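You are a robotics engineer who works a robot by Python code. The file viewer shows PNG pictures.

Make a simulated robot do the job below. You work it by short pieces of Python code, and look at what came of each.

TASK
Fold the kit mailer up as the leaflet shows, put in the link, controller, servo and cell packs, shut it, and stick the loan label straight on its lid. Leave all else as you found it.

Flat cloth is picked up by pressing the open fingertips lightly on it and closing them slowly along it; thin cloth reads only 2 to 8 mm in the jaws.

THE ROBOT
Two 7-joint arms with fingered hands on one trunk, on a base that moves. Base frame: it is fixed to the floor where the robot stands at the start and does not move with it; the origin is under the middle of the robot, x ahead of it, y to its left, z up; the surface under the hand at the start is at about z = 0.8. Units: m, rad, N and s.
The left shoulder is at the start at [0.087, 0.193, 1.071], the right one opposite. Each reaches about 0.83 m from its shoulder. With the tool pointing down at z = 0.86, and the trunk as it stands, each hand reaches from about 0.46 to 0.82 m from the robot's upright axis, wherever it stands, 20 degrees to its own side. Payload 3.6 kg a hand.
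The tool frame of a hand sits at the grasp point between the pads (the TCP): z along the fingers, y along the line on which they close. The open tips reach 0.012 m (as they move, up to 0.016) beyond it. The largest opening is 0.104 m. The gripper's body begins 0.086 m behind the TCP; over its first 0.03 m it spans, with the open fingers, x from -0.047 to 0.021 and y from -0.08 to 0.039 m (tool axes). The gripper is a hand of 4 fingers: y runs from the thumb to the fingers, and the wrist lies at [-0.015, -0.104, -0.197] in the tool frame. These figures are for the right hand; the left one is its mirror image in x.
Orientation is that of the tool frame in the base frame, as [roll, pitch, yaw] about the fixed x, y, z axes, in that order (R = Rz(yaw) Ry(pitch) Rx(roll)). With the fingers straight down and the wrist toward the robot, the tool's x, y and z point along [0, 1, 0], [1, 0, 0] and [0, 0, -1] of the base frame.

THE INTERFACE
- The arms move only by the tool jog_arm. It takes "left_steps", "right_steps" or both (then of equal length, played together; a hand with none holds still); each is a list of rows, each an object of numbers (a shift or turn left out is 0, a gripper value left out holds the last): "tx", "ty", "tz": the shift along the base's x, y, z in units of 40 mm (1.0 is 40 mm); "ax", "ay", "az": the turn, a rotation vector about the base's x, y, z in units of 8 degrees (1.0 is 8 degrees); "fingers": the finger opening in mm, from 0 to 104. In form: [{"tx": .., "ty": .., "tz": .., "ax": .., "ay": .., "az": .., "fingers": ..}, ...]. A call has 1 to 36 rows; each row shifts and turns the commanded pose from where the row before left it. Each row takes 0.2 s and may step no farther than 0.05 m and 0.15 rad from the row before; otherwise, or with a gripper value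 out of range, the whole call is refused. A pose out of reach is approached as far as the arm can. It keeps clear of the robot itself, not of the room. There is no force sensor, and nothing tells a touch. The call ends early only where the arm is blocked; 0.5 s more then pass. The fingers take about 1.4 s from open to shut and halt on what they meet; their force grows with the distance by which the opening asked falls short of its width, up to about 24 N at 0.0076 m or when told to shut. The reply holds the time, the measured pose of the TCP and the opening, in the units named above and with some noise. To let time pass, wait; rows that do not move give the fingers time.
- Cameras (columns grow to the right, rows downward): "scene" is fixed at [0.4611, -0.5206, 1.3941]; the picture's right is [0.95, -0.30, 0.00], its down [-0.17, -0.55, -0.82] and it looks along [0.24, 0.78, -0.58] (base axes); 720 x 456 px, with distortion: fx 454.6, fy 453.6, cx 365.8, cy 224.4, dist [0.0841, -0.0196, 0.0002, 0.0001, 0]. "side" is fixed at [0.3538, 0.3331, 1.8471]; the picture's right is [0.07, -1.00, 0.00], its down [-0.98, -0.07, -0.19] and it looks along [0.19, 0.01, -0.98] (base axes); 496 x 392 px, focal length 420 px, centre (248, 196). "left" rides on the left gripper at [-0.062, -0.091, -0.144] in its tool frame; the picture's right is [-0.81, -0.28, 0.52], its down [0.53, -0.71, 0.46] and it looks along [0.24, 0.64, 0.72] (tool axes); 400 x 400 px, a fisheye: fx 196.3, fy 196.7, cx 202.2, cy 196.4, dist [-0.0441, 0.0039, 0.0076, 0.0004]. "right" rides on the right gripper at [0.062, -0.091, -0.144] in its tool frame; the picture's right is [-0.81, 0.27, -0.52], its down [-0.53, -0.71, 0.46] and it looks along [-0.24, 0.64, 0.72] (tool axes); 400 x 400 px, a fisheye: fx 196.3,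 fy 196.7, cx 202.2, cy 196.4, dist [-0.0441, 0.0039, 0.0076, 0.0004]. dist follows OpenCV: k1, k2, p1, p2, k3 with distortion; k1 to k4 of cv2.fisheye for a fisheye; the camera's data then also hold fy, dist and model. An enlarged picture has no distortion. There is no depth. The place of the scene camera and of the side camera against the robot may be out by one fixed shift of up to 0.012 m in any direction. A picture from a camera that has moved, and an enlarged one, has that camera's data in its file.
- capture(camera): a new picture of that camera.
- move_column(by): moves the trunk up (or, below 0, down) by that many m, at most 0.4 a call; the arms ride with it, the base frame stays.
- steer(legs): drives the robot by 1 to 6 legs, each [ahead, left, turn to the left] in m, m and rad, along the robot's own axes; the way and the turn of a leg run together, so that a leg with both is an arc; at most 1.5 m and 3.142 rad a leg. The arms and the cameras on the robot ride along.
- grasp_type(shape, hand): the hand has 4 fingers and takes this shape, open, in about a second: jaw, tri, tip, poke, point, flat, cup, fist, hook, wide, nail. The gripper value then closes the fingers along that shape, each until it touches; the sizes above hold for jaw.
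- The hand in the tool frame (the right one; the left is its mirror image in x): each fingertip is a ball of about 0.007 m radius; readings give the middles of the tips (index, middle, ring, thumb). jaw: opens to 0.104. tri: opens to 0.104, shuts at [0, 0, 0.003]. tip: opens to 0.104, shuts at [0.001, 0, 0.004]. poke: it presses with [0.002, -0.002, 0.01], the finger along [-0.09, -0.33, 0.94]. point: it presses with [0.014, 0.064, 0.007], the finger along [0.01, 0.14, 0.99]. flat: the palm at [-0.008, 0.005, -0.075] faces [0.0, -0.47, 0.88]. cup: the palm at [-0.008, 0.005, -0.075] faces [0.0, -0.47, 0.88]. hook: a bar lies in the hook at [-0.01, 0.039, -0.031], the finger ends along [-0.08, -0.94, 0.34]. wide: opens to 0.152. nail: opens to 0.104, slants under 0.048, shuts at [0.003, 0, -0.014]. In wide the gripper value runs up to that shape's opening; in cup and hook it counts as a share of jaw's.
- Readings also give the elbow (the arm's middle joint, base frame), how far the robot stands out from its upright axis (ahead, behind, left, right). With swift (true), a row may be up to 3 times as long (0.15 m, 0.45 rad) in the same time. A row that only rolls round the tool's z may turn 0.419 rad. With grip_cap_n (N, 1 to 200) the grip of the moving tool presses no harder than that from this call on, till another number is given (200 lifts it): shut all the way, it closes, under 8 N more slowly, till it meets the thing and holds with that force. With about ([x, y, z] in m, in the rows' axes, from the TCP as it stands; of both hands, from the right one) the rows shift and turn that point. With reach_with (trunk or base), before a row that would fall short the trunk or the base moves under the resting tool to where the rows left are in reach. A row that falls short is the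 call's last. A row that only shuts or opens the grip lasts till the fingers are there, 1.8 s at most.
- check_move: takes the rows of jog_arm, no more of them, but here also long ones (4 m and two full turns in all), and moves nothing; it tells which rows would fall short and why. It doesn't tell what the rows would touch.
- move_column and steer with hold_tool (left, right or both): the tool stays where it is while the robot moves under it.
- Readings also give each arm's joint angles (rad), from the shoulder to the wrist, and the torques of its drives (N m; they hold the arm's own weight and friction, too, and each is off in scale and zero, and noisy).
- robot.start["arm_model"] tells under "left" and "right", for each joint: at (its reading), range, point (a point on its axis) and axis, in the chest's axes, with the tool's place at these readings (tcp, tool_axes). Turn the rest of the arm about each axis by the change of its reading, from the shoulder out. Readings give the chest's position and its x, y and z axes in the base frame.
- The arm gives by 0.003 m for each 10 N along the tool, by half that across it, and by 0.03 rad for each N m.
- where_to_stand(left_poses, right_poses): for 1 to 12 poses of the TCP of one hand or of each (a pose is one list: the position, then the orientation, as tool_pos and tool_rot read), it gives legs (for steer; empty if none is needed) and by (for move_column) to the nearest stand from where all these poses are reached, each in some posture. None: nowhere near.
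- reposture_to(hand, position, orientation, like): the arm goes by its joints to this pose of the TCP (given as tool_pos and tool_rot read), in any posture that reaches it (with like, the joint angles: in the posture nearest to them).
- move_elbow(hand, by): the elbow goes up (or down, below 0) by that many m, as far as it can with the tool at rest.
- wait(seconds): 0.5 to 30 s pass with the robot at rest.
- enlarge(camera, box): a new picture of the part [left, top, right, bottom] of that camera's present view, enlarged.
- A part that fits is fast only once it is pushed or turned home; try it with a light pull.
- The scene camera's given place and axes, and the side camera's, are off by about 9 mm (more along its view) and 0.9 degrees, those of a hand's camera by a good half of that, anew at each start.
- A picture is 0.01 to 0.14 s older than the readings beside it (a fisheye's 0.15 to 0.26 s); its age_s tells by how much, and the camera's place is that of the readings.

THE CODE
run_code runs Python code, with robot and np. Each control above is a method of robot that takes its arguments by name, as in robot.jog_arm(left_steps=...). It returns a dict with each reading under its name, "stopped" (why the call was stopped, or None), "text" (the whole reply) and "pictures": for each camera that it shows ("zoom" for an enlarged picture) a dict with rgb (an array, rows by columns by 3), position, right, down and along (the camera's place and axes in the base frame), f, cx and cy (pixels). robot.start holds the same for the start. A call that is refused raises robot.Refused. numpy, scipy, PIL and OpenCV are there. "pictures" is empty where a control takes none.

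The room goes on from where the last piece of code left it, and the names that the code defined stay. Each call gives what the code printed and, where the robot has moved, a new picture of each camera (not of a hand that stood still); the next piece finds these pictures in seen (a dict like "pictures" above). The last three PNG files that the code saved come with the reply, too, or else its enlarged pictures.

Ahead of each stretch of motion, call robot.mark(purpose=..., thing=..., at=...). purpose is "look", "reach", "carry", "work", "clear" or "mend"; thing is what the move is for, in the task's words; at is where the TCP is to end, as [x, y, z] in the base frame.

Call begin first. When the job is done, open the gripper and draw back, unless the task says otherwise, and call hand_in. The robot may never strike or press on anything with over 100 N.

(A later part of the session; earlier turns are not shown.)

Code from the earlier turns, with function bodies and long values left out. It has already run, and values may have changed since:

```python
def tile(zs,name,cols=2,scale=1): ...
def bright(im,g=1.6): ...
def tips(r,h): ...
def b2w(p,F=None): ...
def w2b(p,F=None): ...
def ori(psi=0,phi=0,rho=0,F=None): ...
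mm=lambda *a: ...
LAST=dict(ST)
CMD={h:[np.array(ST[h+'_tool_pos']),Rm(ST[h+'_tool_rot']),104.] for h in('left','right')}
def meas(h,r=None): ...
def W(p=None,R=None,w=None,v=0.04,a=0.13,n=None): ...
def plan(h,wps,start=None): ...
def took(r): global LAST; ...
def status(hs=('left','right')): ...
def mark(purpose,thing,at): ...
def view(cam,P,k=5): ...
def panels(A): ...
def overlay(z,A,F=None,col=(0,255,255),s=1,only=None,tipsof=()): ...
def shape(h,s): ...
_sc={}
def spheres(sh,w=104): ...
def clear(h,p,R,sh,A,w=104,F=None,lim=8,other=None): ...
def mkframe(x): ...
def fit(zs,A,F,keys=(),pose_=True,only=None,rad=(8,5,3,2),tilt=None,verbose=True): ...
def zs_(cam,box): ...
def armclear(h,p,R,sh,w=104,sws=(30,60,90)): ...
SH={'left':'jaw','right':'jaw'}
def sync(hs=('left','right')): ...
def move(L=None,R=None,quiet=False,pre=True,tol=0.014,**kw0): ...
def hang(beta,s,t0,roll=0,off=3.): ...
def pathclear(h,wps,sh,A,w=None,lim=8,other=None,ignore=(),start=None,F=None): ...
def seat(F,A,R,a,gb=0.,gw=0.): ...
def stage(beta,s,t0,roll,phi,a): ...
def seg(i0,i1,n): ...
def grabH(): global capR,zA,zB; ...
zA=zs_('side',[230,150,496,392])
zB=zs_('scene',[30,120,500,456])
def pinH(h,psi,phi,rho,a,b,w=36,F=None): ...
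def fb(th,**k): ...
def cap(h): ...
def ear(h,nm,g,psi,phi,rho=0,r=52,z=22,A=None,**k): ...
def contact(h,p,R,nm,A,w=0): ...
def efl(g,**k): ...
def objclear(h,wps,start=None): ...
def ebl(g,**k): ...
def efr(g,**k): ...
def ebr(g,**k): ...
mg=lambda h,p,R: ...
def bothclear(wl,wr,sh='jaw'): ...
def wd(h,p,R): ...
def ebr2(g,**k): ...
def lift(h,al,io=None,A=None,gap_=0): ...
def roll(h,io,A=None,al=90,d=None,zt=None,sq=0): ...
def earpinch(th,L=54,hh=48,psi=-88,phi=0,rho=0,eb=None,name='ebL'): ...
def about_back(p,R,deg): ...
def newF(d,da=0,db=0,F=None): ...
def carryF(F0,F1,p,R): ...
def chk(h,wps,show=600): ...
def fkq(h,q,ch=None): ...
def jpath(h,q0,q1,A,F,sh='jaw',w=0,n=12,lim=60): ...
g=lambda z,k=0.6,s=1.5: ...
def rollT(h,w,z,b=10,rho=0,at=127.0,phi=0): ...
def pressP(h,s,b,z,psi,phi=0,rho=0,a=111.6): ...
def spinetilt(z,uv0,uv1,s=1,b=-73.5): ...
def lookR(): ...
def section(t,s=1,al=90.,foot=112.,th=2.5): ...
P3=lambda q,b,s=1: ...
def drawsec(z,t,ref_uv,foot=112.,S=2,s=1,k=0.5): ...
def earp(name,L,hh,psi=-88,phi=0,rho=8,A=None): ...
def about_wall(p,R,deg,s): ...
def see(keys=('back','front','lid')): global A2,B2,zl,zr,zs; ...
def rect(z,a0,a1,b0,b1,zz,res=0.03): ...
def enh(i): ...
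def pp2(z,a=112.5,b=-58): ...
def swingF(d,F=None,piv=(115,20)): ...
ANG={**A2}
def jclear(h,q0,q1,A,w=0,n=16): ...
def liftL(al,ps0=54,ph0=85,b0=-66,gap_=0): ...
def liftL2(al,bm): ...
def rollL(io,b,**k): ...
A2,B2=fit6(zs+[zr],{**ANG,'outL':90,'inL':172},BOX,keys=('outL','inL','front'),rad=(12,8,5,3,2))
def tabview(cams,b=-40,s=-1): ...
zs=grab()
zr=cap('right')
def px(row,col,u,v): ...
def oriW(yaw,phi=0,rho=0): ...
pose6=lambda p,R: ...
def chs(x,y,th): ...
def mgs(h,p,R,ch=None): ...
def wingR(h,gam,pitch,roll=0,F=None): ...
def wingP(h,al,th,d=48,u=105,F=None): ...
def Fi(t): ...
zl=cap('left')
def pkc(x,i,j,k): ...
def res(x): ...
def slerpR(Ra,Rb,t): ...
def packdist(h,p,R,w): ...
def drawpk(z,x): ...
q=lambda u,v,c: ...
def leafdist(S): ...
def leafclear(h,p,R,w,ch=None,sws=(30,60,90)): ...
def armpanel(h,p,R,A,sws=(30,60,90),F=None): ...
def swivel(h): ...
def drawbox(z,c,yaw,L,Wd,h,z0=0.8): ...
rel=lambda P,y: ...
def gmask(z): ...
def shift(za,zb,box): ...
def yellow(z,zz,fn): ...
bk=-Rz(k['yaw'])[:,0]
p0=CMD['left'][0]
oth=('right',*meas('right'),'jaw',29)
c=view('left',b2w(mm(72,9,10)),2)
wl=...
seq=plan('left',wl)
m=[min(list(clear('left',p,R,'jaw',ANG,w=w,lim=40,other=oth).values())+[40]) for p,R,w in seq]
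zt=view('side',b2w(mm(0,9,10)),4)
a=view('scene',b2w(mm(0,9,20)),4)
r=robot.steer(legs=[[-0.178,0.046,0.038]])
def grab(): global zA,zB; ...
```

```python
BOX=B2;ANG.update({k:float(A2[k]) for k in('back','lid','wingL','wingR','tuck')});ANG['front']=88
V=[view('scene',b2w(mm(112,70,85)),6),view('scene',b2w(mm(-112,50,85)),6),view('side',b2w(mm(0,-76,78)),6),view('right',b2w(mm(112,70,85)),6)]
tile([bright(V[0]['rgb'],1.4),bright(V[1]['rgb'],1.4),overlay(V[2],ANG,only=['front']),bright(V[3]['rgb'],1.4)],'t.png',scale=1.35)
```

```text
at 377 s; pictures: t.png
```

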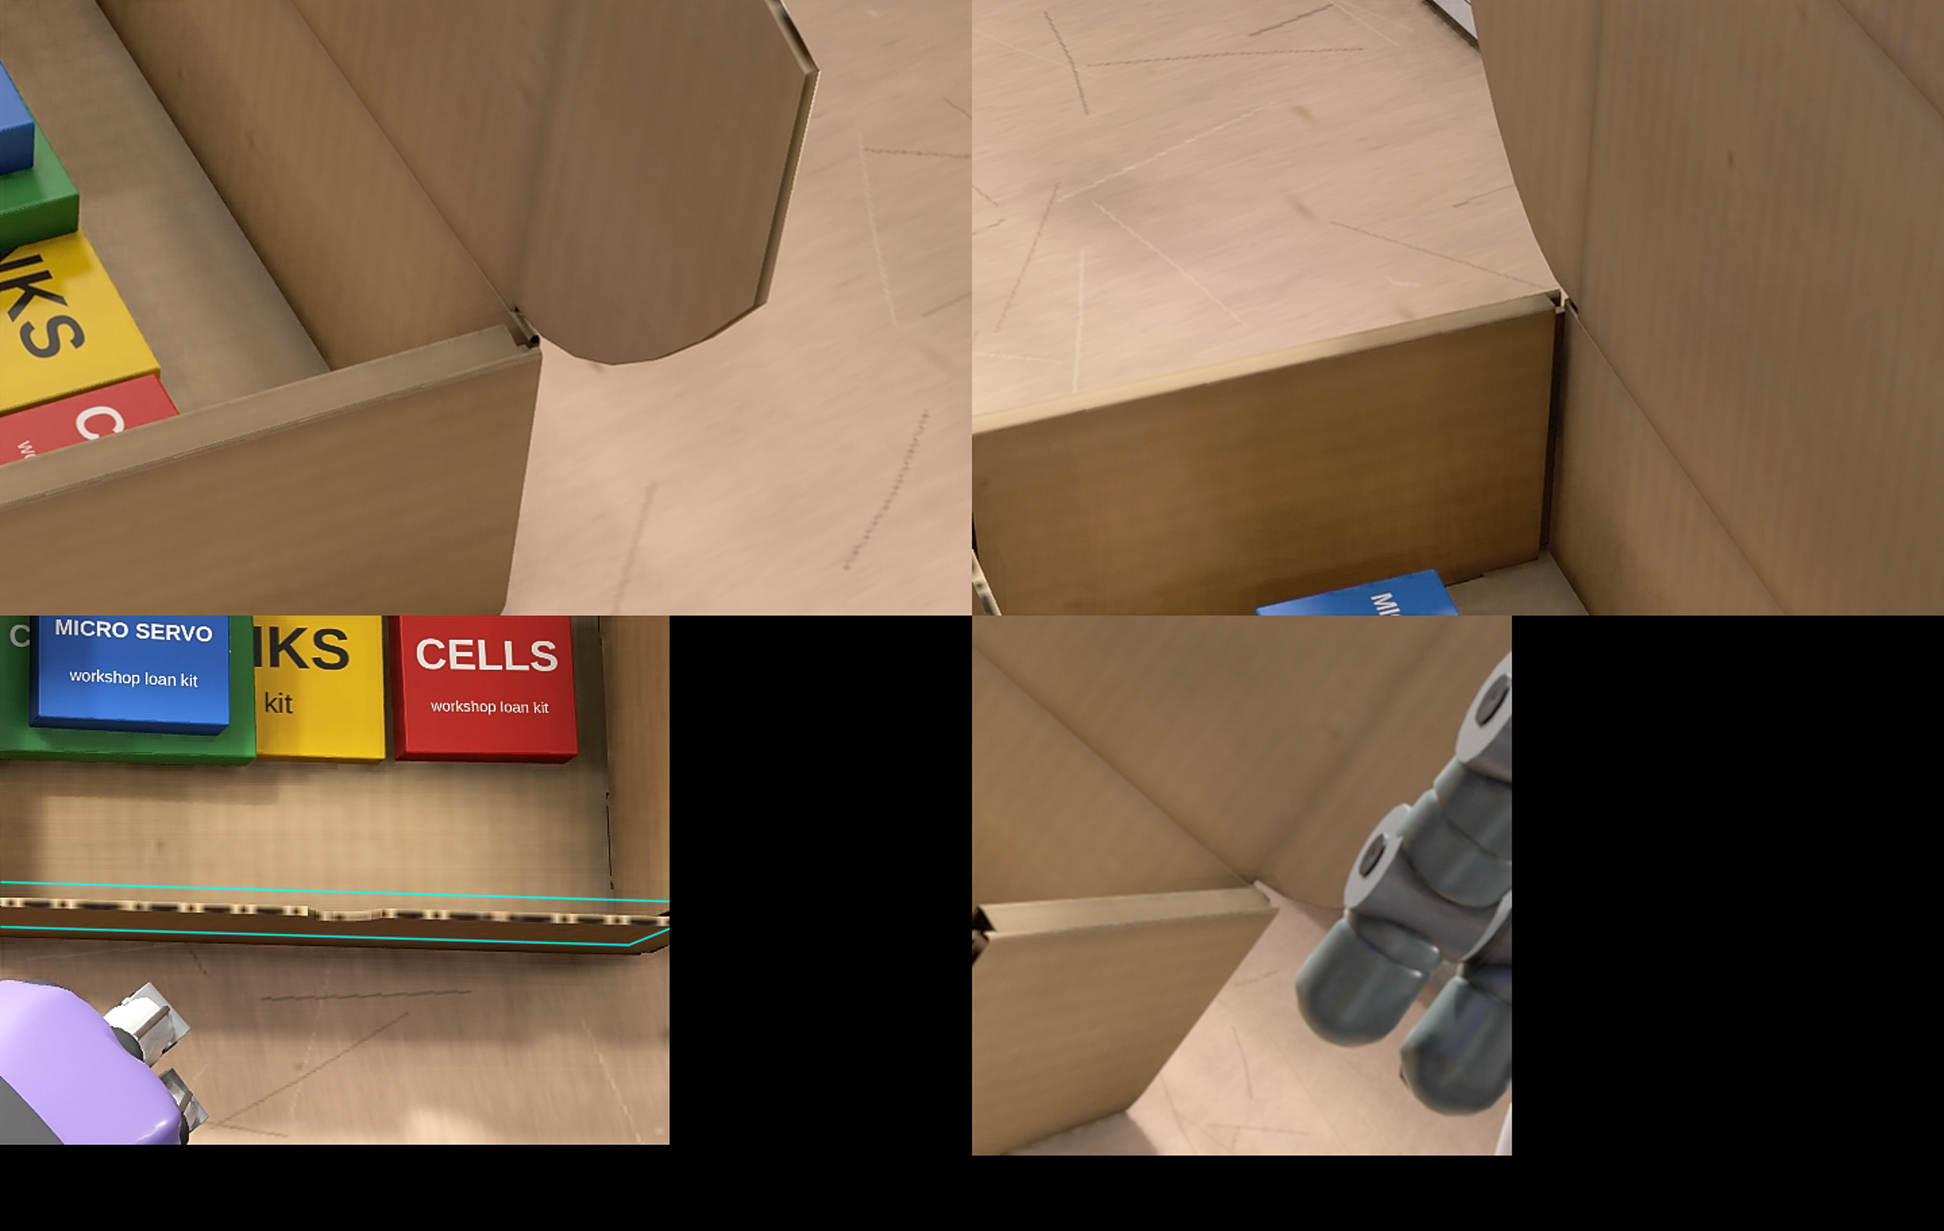

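```python
ANG['front']=84
def pp(panel,A,a,b,F=None): return b2w((panels(A)[panel][0]@np.array([a,b,1.,1.]))[:3]/1000,F)
_sph0=spheres if '_sph0' not in globals() else _sph0
def spheres(sh,w=104):
    if sh!='tri': return _sph0(sh,w)
    key=('tri',round(w))
    if key not in _sc:
        S=_sph0('jaw',w).copy();g_=S[:,4];S=S[(g_!=2)&(g_!=12)];g_=S[:,4]
        for i,dx in((0,3.7),(1,2.0)):
            m=(g_==i)|(g_==10+i);S[m,0]+=dx*np.clip((S[m,2]+85)/88,0,1)
        S=np.r_[S,[[-27,24,-68,9.5,12],[-26,22,-48,9.5,12],[-26,8,-46,9,12],[-25,-5,-47,9,12],[-25,-7,-58,7,12]]];_sc[key]=S
    return _sc[key]
PC=np.array([0,0,0.0035])
def tuckW(al,th,phi,s=55,a=0,w=None,**k):
    A={**ANG,'tuck':al,'lid':th};R=ori(0,phi);return W(pp('tuck',A,a,303.5+s)-R@PC,R,w=w,**k),A
for al,th,ph in[(0,-1,15),(12,3,24),(35,5,42),(70,8,66),(105,10,88)]:
    w_,A=tuckW(al,th,ph);print(al,(w2b(w_['p'])*1000).round(),mgs('right',w_['p'],w_['R']),round(wd('right',w_['p'],w_['R']),3),{k:v for k,v in clear('right',w_['p'],w_['R'],'tri',A,w=2,lim=25).items() if k[0]!='tuck'})
def wingW(h,al,th,gam,pitch,roll,d=54,u=100,w=None,A0=None,**k):
    A={**(A0 or ANG),'wingL':al,'wingR':al,'lid':th};R=wingR(h,gam,pitch,roll);s=-1 if h=='left' else 1
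    return W(pp('wingL' if s<0 else 'wingR',A,s*(107+d),154.5+u)-R@PC,R,w=w,**k),A
A72={**ANG,'tuck':72}
for al,th,ga,pi,ro in[(0,0,12,30,0),(30,0,32,30,0),(65,0,48,30,0),(100,0,62,30,0),(100,20,62,30,14),(100,40,62,30,28)]:
    (l,A),(r_,_)=wingW('left',al,th,ga,pi,ro,A0=A72),wingW('right',al,th,ga,pi,ro,A0=A72)
    print(al,th,(w2b(l['p'])*1000).round(),mgs('left',l['p'],l['R']),mgs('right',r_['p'],r_['R']),{k:v for k,v in clear('left',l['p'],l['R'],'tri',A,w=5,lim=25,other=('right',r_['p'],r_['R'],'tri',5)).items() if k[0]!='wingL'},leafclear('left',l['p'],l['R'],5,sws=(30,60)))
```

```text
0 [ -0.  82. 286.] (0.59, 0.58) 0.55 {}
12 [  0.  56. 284.] (0.61, 0.55) 0.496 {}
35 [  0.  29. 273.] (0.67, 0.25) 0.422 {}
70 [  0.   1. 240.] (0.54, 0.36) 0.381 {}
105 [  0.  -1. 203.] (0.77, 0.77) 0.431 {}
0 0 [-164.   78.  181.] (1.11, 0.78) (1.16, 0.57) {} [(163, 20), (30, 288, 171), (60, 296, 159)]
30 0 [-156.   50.  181.] (0.78, 0.42) (0.83, 0.57) {} [(201, 12), (30, 342, 190), (60, 349, 152)]
65 0 [-132.   27.  181.] (0.6, 0.2) (0.6, 0.19) {} [(243, 12), (30, 380, 218), (60, 383, 157)]
100 0 [-99.  22. 181.] (0.4, 0.36) (0.49, 0.3) {} [(278, 12), (30, 403, 258), (60, 396, 191)]
100 20 [-99.  -9. 157.] (0.5, 0.31) (0.44, 0.2) {} [(283, 12), (30, 421, 264), (60, 406, 179)]
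100 40 [-99. -30. 123.] (0.54, 0.54) (0.49, 0.49) {('front', 12): 14.6, ('efL', 12): 14.1, ('outL', 12): 11.3, ('inL', 12): 12.6} [(280, 12), (30, 430, 281), (60, 411, 189)]
at 377 s; pictures: none, as the robot has not moved
```

```python
w0,_=tuckW(0,-1,15);Rt=w0['R']
lw,_=wingW('left',ANG['wingL'],-1,14,30,0)
mark('reach','kit mailer lid tuck',w0['p'])
shape('right','tri');SH['right']='tri'
R0=CMD['right'][1];Rl0=CMD['left'][1]
wr=[W(b2w(mm(150,-120,235)),slerpR(R0,Rt,0.35),w=80,v=0.048),W(b2w(mm(50,-10,318)),slerpR(R0,Rt,0.8),w=50,v=0.048),W(b2w(mm(5,62,328)),Rt,w=36,v=0.04),W(w0['p']+BOX[1]@mm(0,-3,26),w=32,v=0.02),W(w0['p'],w=26,v=0.014)]
wl=[W(b2w(mm(-190,-70,180)),slerpR(Rl0,lw['R'],0.45),w=48,v=0.03),W(b2w(mm(-222,30,205)),slerpR(Rl0,lw['R'],0.9),w=40,v=0.03),W(lw['p']+BOX[1]@mm(-52,-6,24),lw['R'],w=36,v=0.02)]
pathclear('right',wr,'tri',ANG,lim=12);pathclear('left',wl,'tri',ANG,lim=25);bothclear(wl,wr)
print([mg('right',p,R) for p,R,w in plan('right',wr)],[mg('left',p,R) for p,R,w in plan('left',wl)])
move(L=wl,R=wr)
def lidrel(h,panel,A,F=None):
    T=panels(A)[panel][0];P=w2b(tips(LAST,h),F)*1000;return (((np.c_[P,np.ones(4)]@np.linalg.inv(T).T)[:,:3])-[0,0,1]).round(1)[[0,1,3]].tolist()
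print(lidrel('right','tuck',ANG))
see(keys=('back','lid','wingL','wingR','tuck'))
a=view('scene',w0['p'],4);tile([overlay(a,ANG,only=['tuck'],tipsof=['right']),overlay(zA,ANG,only=['tuck','lid','wingL','wingR'],tipsof=['right','left'])],'t.png',scale=1.3)
```

```text
right tri 0.0972 [[8.4, 57.0, 3.2], [-8.8, 58.0, 3.9], [-25.2, -7.2, -51.7], [0.6, -59.0, 1.7]] None
right worst {'tuck': (11.2, (0,), 12)}
left worst {}
hands apart 188
[0.11, 0.14, 0.22, 0.33, 0.48, 0.61, 0.54, 0.54, 0.55, 0.57, 0.58, 0.57, 0.58, 0.59] [0.37, 0.46, 0.55, 0.64, 0.73, 0.8, 0.86, 0.93, 1.0, 1.06, 1.13, 1.2]
left box [-215.3   69.1  206.2] err(box) [0.3 1.1 1.3] rot err [ 0.1 -0.   0.1] w 0.0372 q [ 1.71  0.75 -0.68  1.3   1.44 -0.88  0.87]
right box [ -0.4  83.  287. ] err(box) [-0.4  1.   0.7] rot err [-0.1 -0.1  0.1] w 0.0245 q [ 2.17  0.09 -0.85  1.03  0.54 -1.47  0.64]
t 382.8 stopped None
[[-8.8, 365.2, -20.3], [8.8, 363.9, -21.3], [0.2, 354.4, 17.9]]
box [660.   40.1] -88.0 {'back': 88.9, 'lid': -0.8, 'wingL': 7.3, 'wingR': -1.5, 'tuck': 1.0}
at 383 s; pictures: scene, right, left, side, t.png
```

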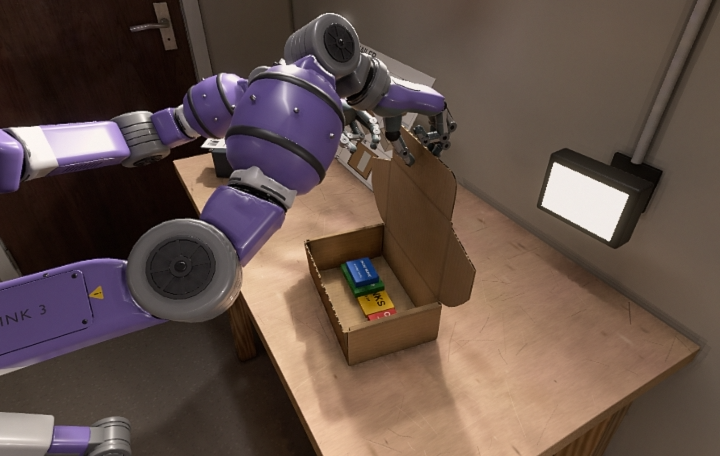

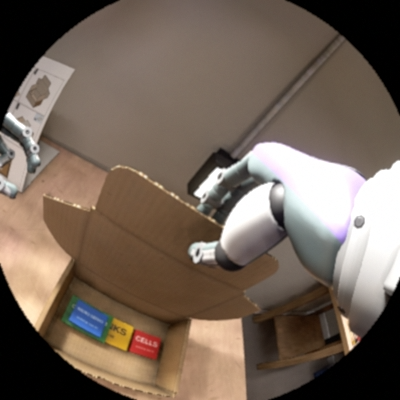

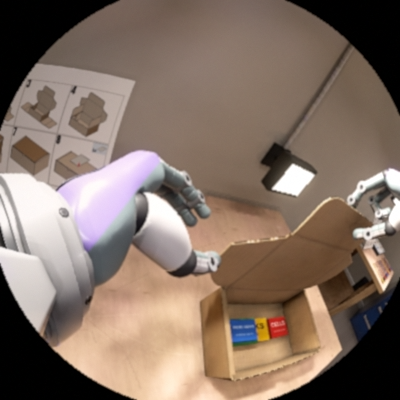

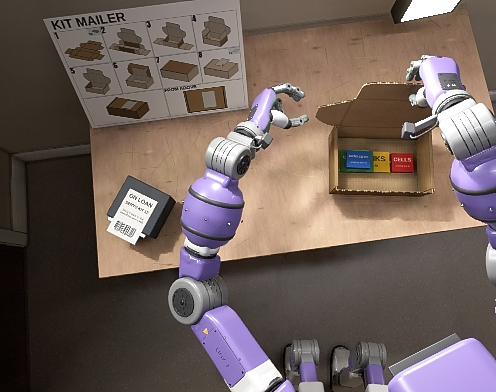

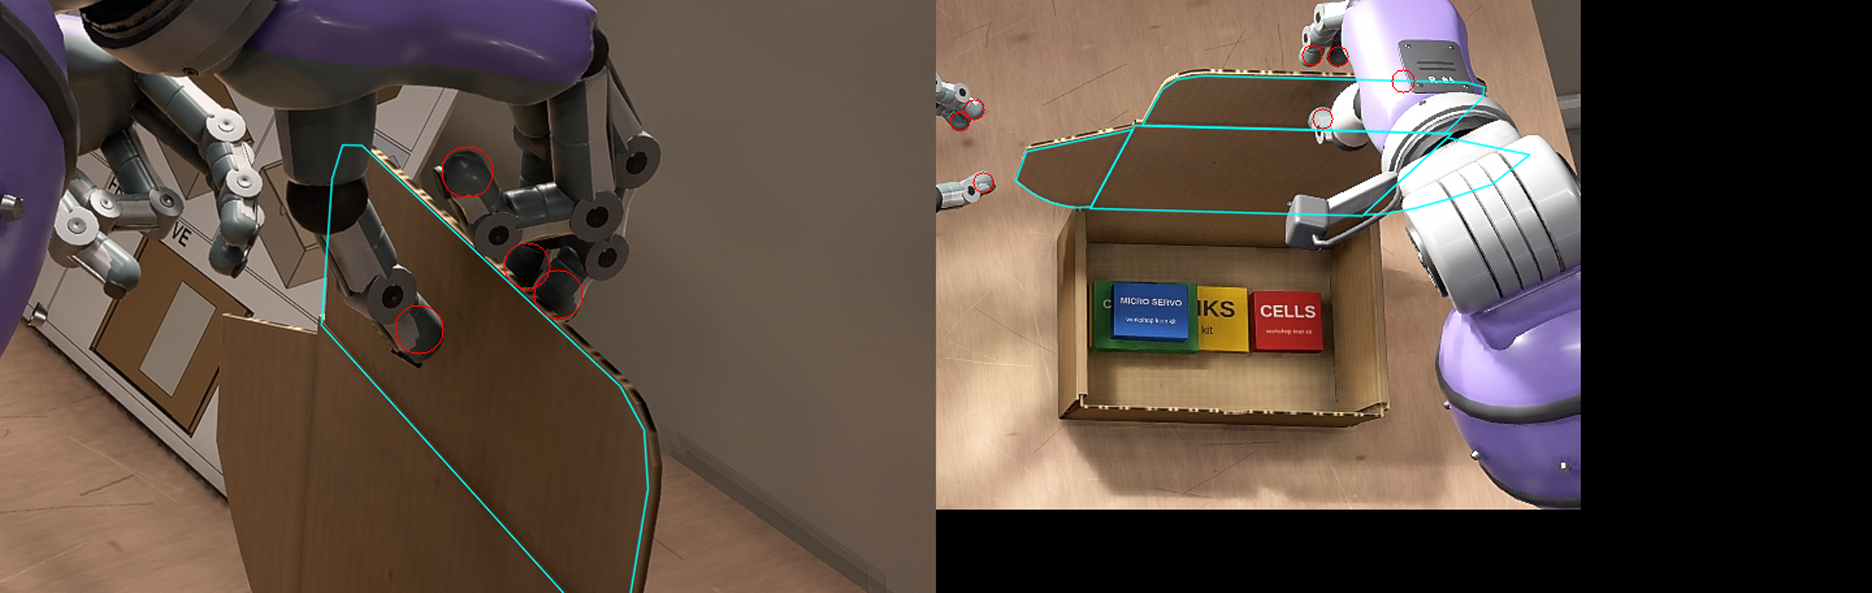

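```python
S_T=52
move(R=[W(tuckW(0,-1,15,s=S_T)[0]['p'],w=14,n=1)],quiet=True)
move(R=[W(w=0,n=1)],grip_cap_n=16);print(lidrel('right','tuck',ANG))
mark('work','kit mailer lid tuck',tuckW(105,10,88,s=S_T)[0]['p'])
move(R=[tuckW(al,th,ph,s=S_T,a=0,v=0.012)[0] for al,th,ph in[(4,0.5,21),(12,2,28),(22,3.5,36),(35,5,46)]])
def look(A0,keys,F0=None,name='t.png',cams=('left','right'),show=True):
    global A2,B2,zs,zl,zr
    zs=grab();hc=[cap(c) for c in cams]
    A2,B2,xx=fit(zs+hc,A0,F0 or BOX,keys=keys,rad=(12,8,5,3,2),verbose=False);print('box',(xx[:2]*1000).round(1),np.degrees(xx[2]).round(1),{k:round(float(A2[k]),1) for k in keys})
    on=['lid','tuck','wingL','wingR','back','front','base']
    tile([overlay(z,A2,B2,only=on,s=1.3 if z.get('model')!='fisheye' else 1.5) for z in zs+hc],name,cols=2)
look({**ANG,'tuck':35,'lid':5},('back','lid','tuck'))
print(lidrel('right','tuck',A2,B2))
```

```text
right box [ -0.1  82.2 283.6] err(box) [-0.1  0.3  0.3] rot err [-0.1 -0.   0. ] w 0.0004 q [ 2.16  0.09 -0.85  1.03  0.54 -1.47  0.64]
t 384.6 stopped None
[[-9.5, 357.4, -6.5], [9.2, 357.8, -6.2], [-1.1, 354.9, 7.2]]
right box [ -0.5  30.9 274.3] err(box) [-0.5  0.6  4.1] rot err [0.4 0.3 0.1] w 0.0004 q [ 1.86  0.36 -1.    1.8   0.04 -1.4   1.04]
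t 386.5 stopped None
box [662.2  40.2] -87.3 {'back': 90.4, 'lid': 9.6, 'tuck': 13.4}
[[-7.9, 356.7, -7.9], [7.6, 356.2, -6.9], [0.3, 352.6, 5.8]]
at 386 s; pictures: scene, right, side, t.png
```

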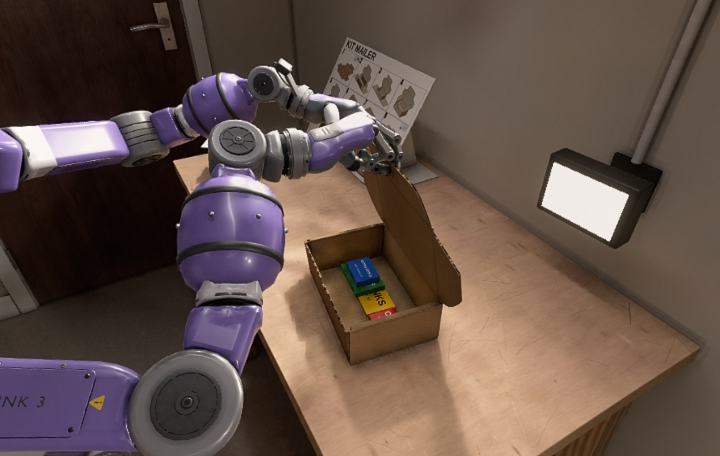

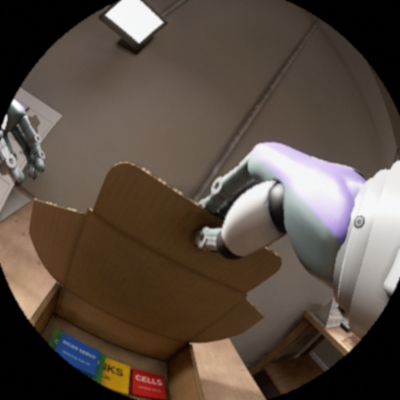

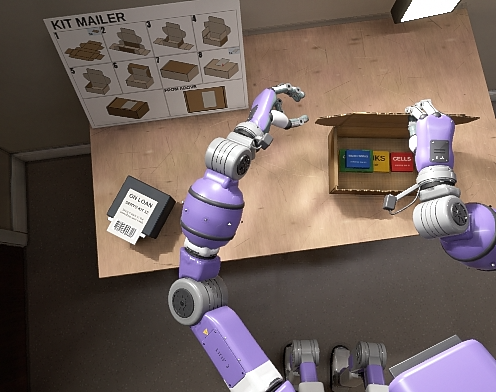

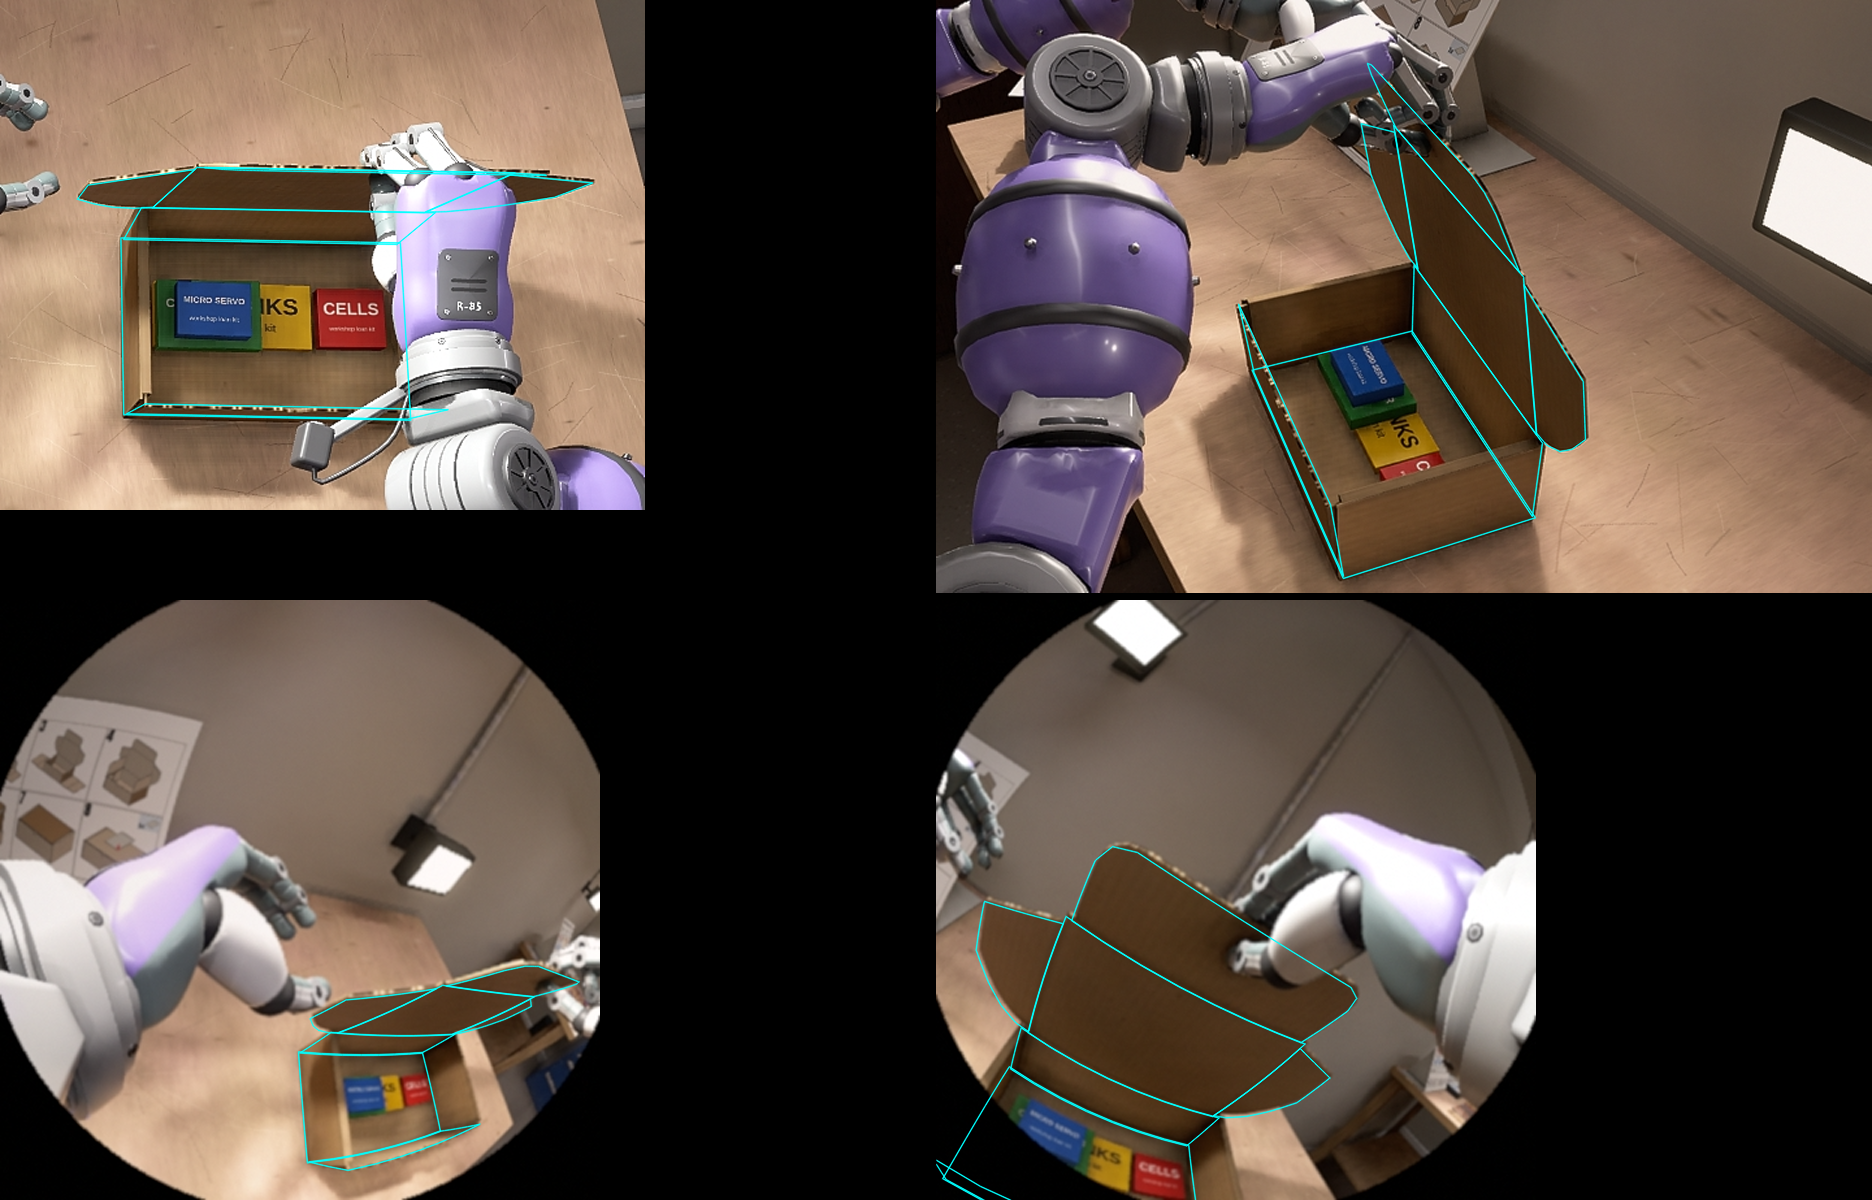

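```python
BOX=mkframe([0.661,0.040,np.radians(-87.6)]);ANG['back']=90
move(R=[tuckW(al,th,ph,s=S_T,v=0.01)[0] for al,th,ph in[(45,4.5,54),(57,5,62),(70,6,71)]])
look({**ANG,'tuck':65,'lid':7},('back','lid','tuck'))
print(lidrel('right','tuck',A2,B2))
```

```text
right box [  0.7   5.7 245.3] err(box) [ 0.7 -1.5  4.4] rot err [ 0.5  0.1 -0.3] w 0.0004 q [ 1.63  0.44 -1.16  1.92 -0.66 -1.23  1.36]
t 388.2 stopped None
box [662.2  40.2] -87.4 {'back': 90.1, 'lid': 8.7, 'tuck': 58.2}
[[-7.8, 351.8, -4.0], [6.8, 353.1, -4.5], [-0.4, 353.8, 7.5]]
at 388 s; pictures: scene, right, side, t.png
```

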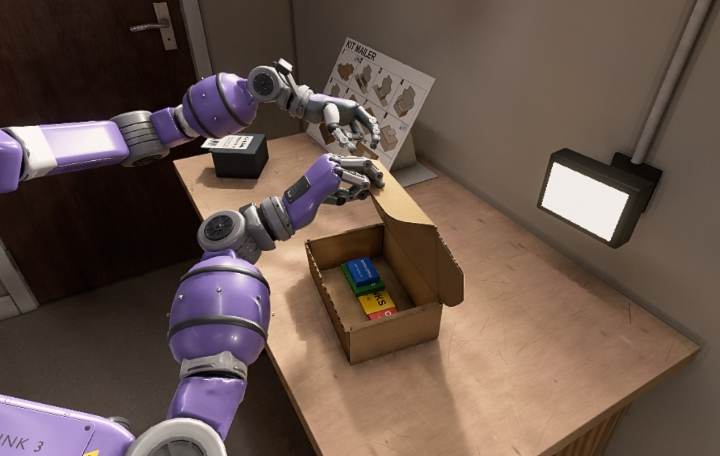

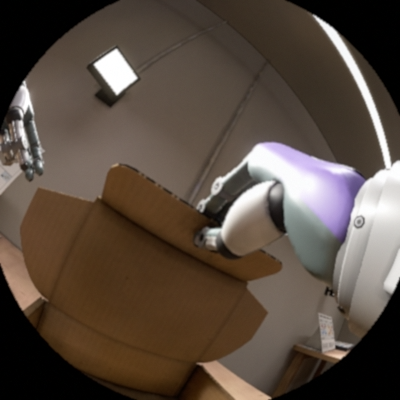

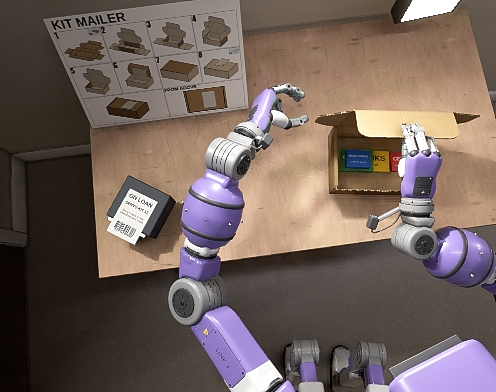

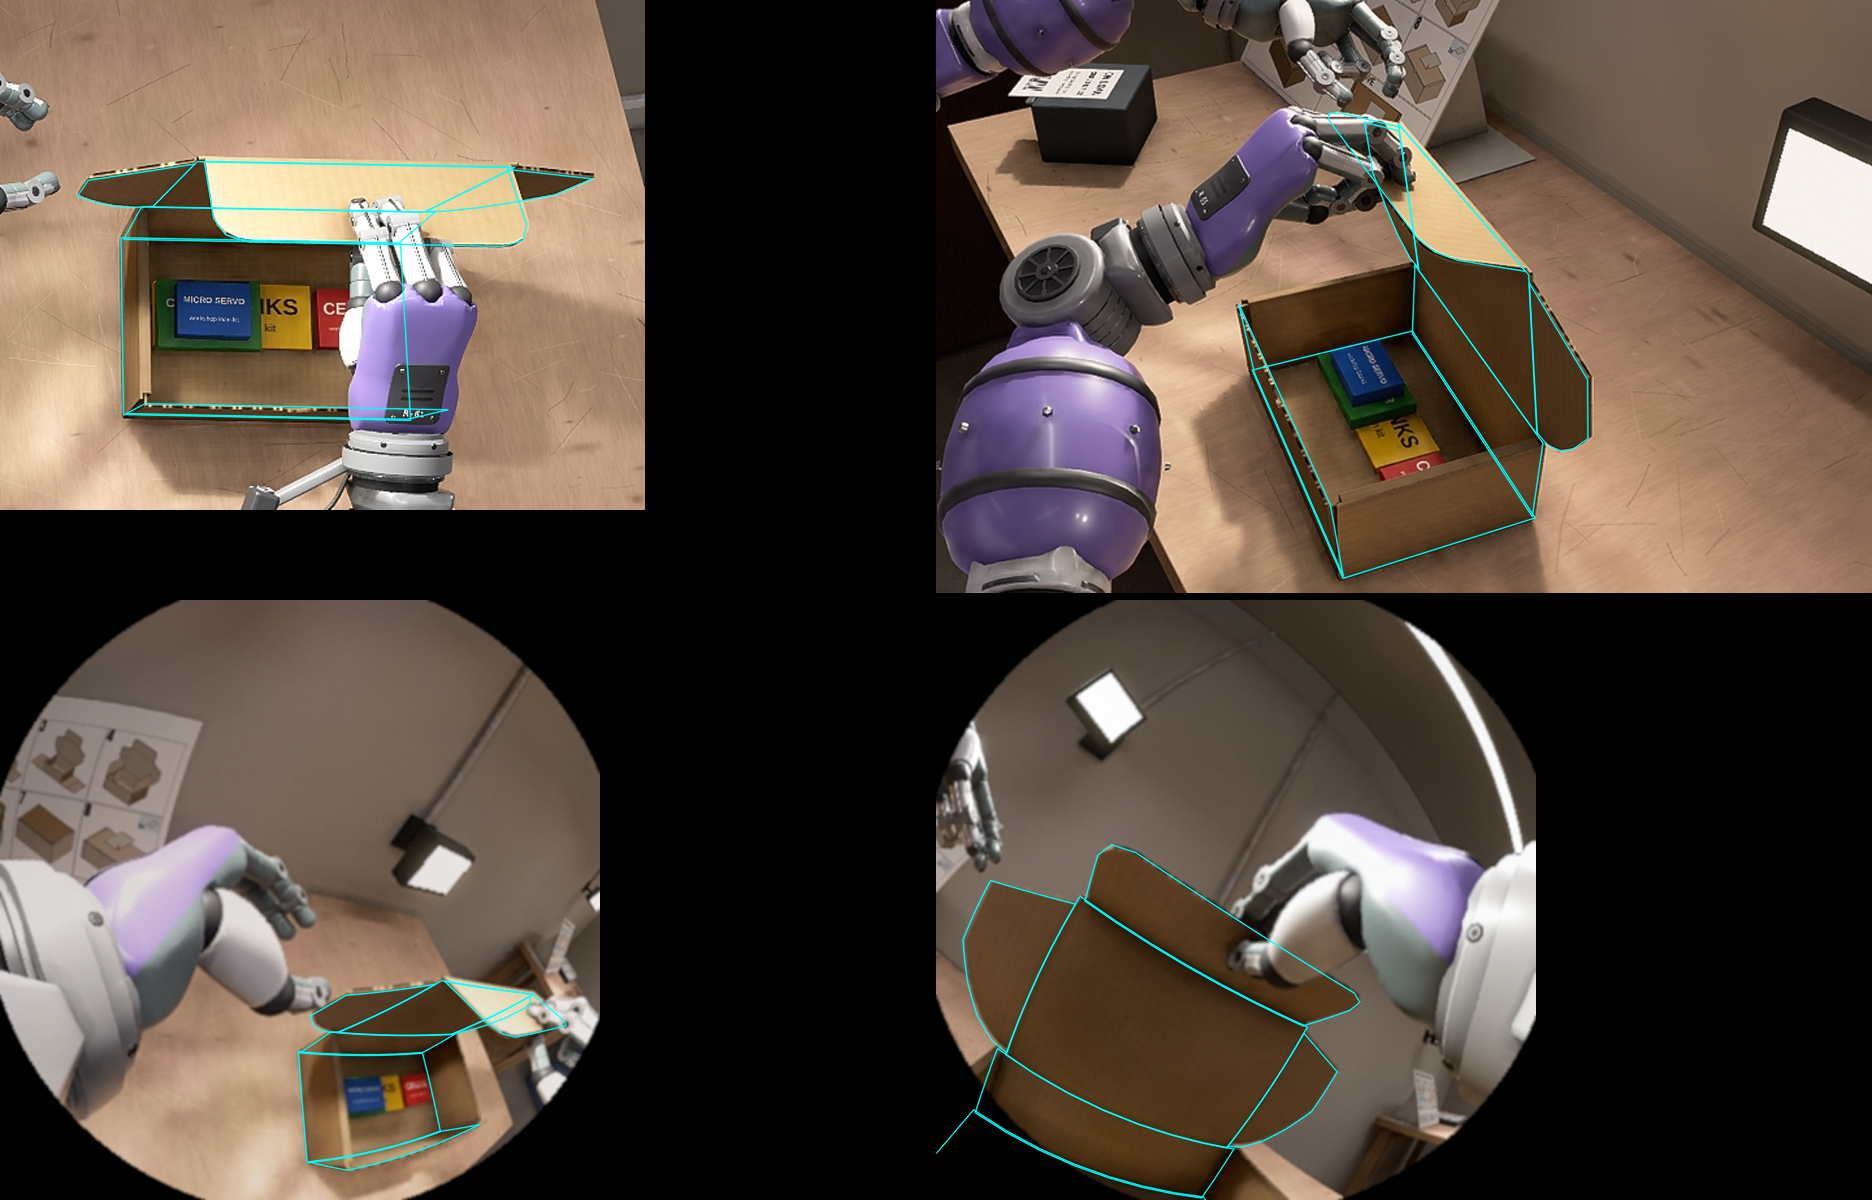

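```python
wr=[tuckW(al,th,ph,s=S_T-1,v=0.012)[0] for al,th,ph in[(85,6.5,79),(100,7,86),(116,7.5,92)]]
print(armclear('right',wr[-1]['p'],wr[-1]['R'],'tri',2,sws=(30,45,60,90)),swivel('right'),clear('right',wr[-1]['p'],wr[-1]['R'],'tri',{**ANG,'tuck':110,'lid':9},w=2,lim=25))
move(R=wr)
look({**ANG,'tuck':104,'lid':9},('back','lid','tuck'))
print(lidrel('right','tuck',A2,B2),LAST['right_elbow'])
```

```text
[('hand-printer', 429), ('servo', 180), (30, 470, 17), (45, 470, 20), (60, 470, 23), (90, 470, 23)] 65 {('tuck', 0): -6.0, ('tuck', 1): -6.5, ('tuck', 3): 4.3, ('tuck', 10): 8.1, ('tuck', 11): 9.4, ('tuck', 12): 16.0, ('tuck', 13): 5.2}
right box [ -0.1   7.4 206.5] err(box) [-0.1 -3.6  8. ] rot err [1.3 0.4 0.1] w 0.0004 q [ 1.5   0.4  -1.27  1.61 -1.35 -1.2   1.87]
t 389.9 stopped None
box [663.4  42. ] -87.9 {'back': 90.3, 'lid': 7.2, 'tuck': 103.0}
[[-8.5, 353.0, -4.0], [6.8, 352.0, -4.9], [-0.4, 358.0, 9.1]] [0.3358, -0.2339, 0.899]
at 390 s; pictures: scene, right, side, t.png
```

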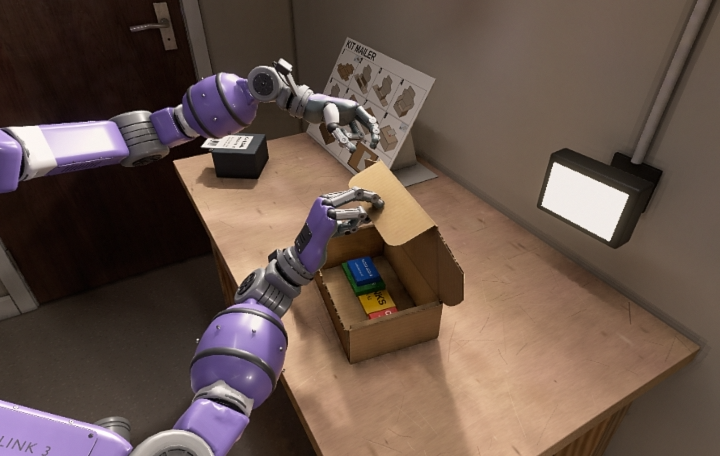

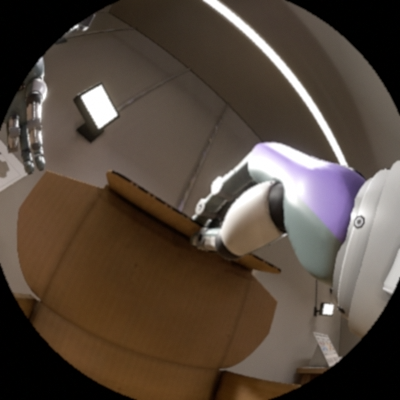

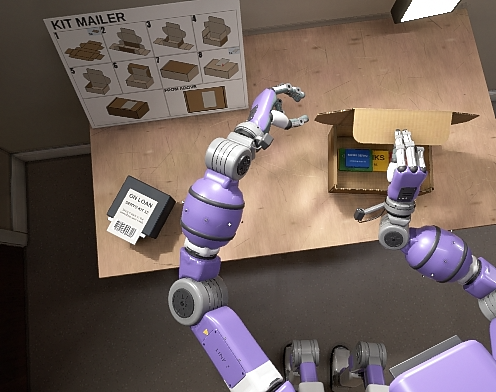

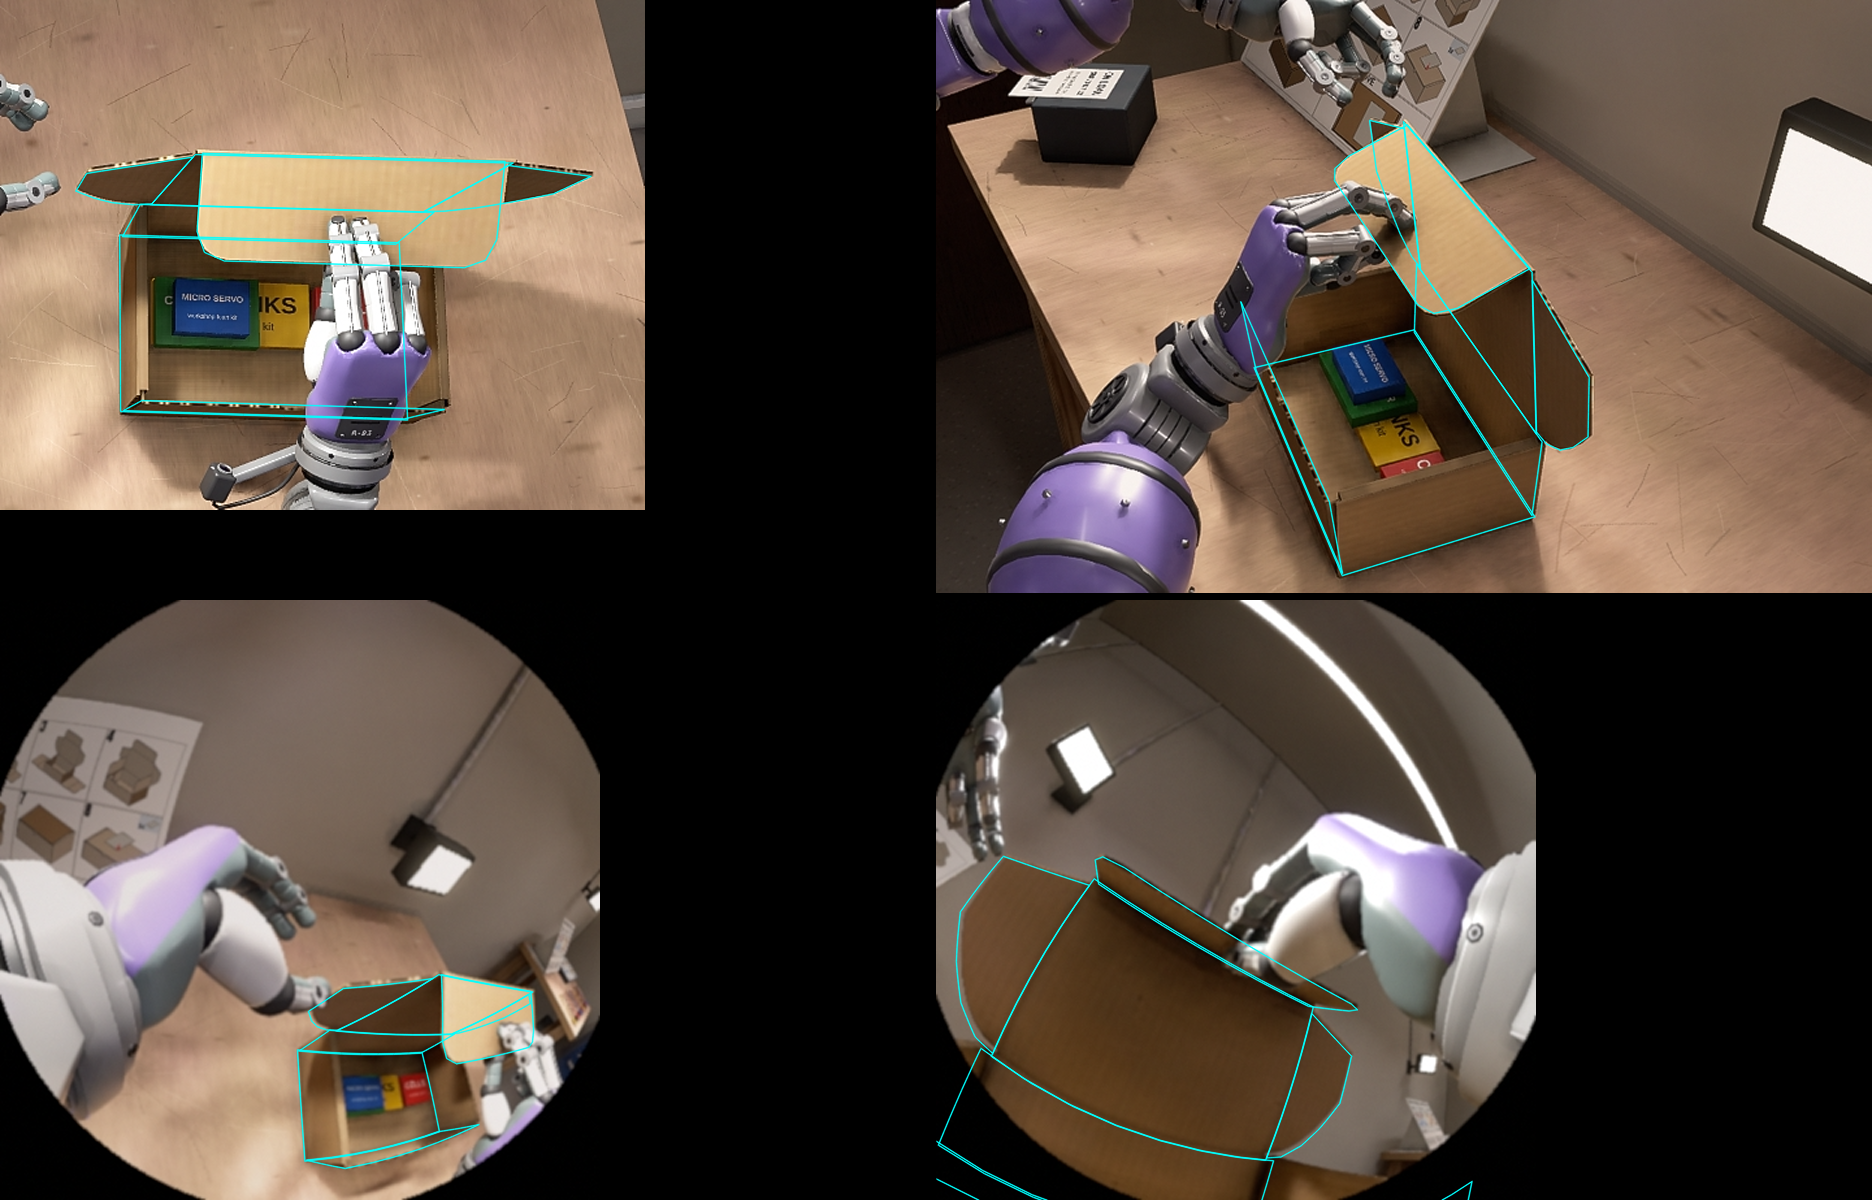

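```python
BOX=mkframe([0.6625,0.0413,np.radians(-87.9)])
move(R=[tuckW(al,th,ph,s=S_T-1,v=0.016)[0] for al,th,ph in[(98,4.5,88),(84,1.5,82),(74,-1,78)]],quiet=True)
mark('clear','kit mailer lid tuck',CMD['right'][0]+BOX[1]@mm(0,-45,10))
move(R=[W(w=30,n=1)])
look({**ANG,'tuck':72,'lid':2},('back','lid','tuck','wingL','wingR'))
print(lidrel('right','tuck',A2,B2))
```

```text
right box [ -1.5  28.  243.7] err(box) [-1.5  1.1  0.1] rot err [ 0.1 -0.2  0.2] w 0.0297 q [ 1.6   0.41 -1.15  1.77 -0.86 -1.12  1.5 ]
t 392.8 stopped None
box [664.7  43. ] -88.4 {'back': 90.1, 'lid': -0.4, 'tuck': 66.1, 'wingL': 5.7, 'wingR': -0.4}
[[-7.7, 357.7, -15.0], [8.7, 357.1, -15.8], [0.7, 348.4, 29.2]]
at 393 s; pictures: scene, right, side, t.png
```

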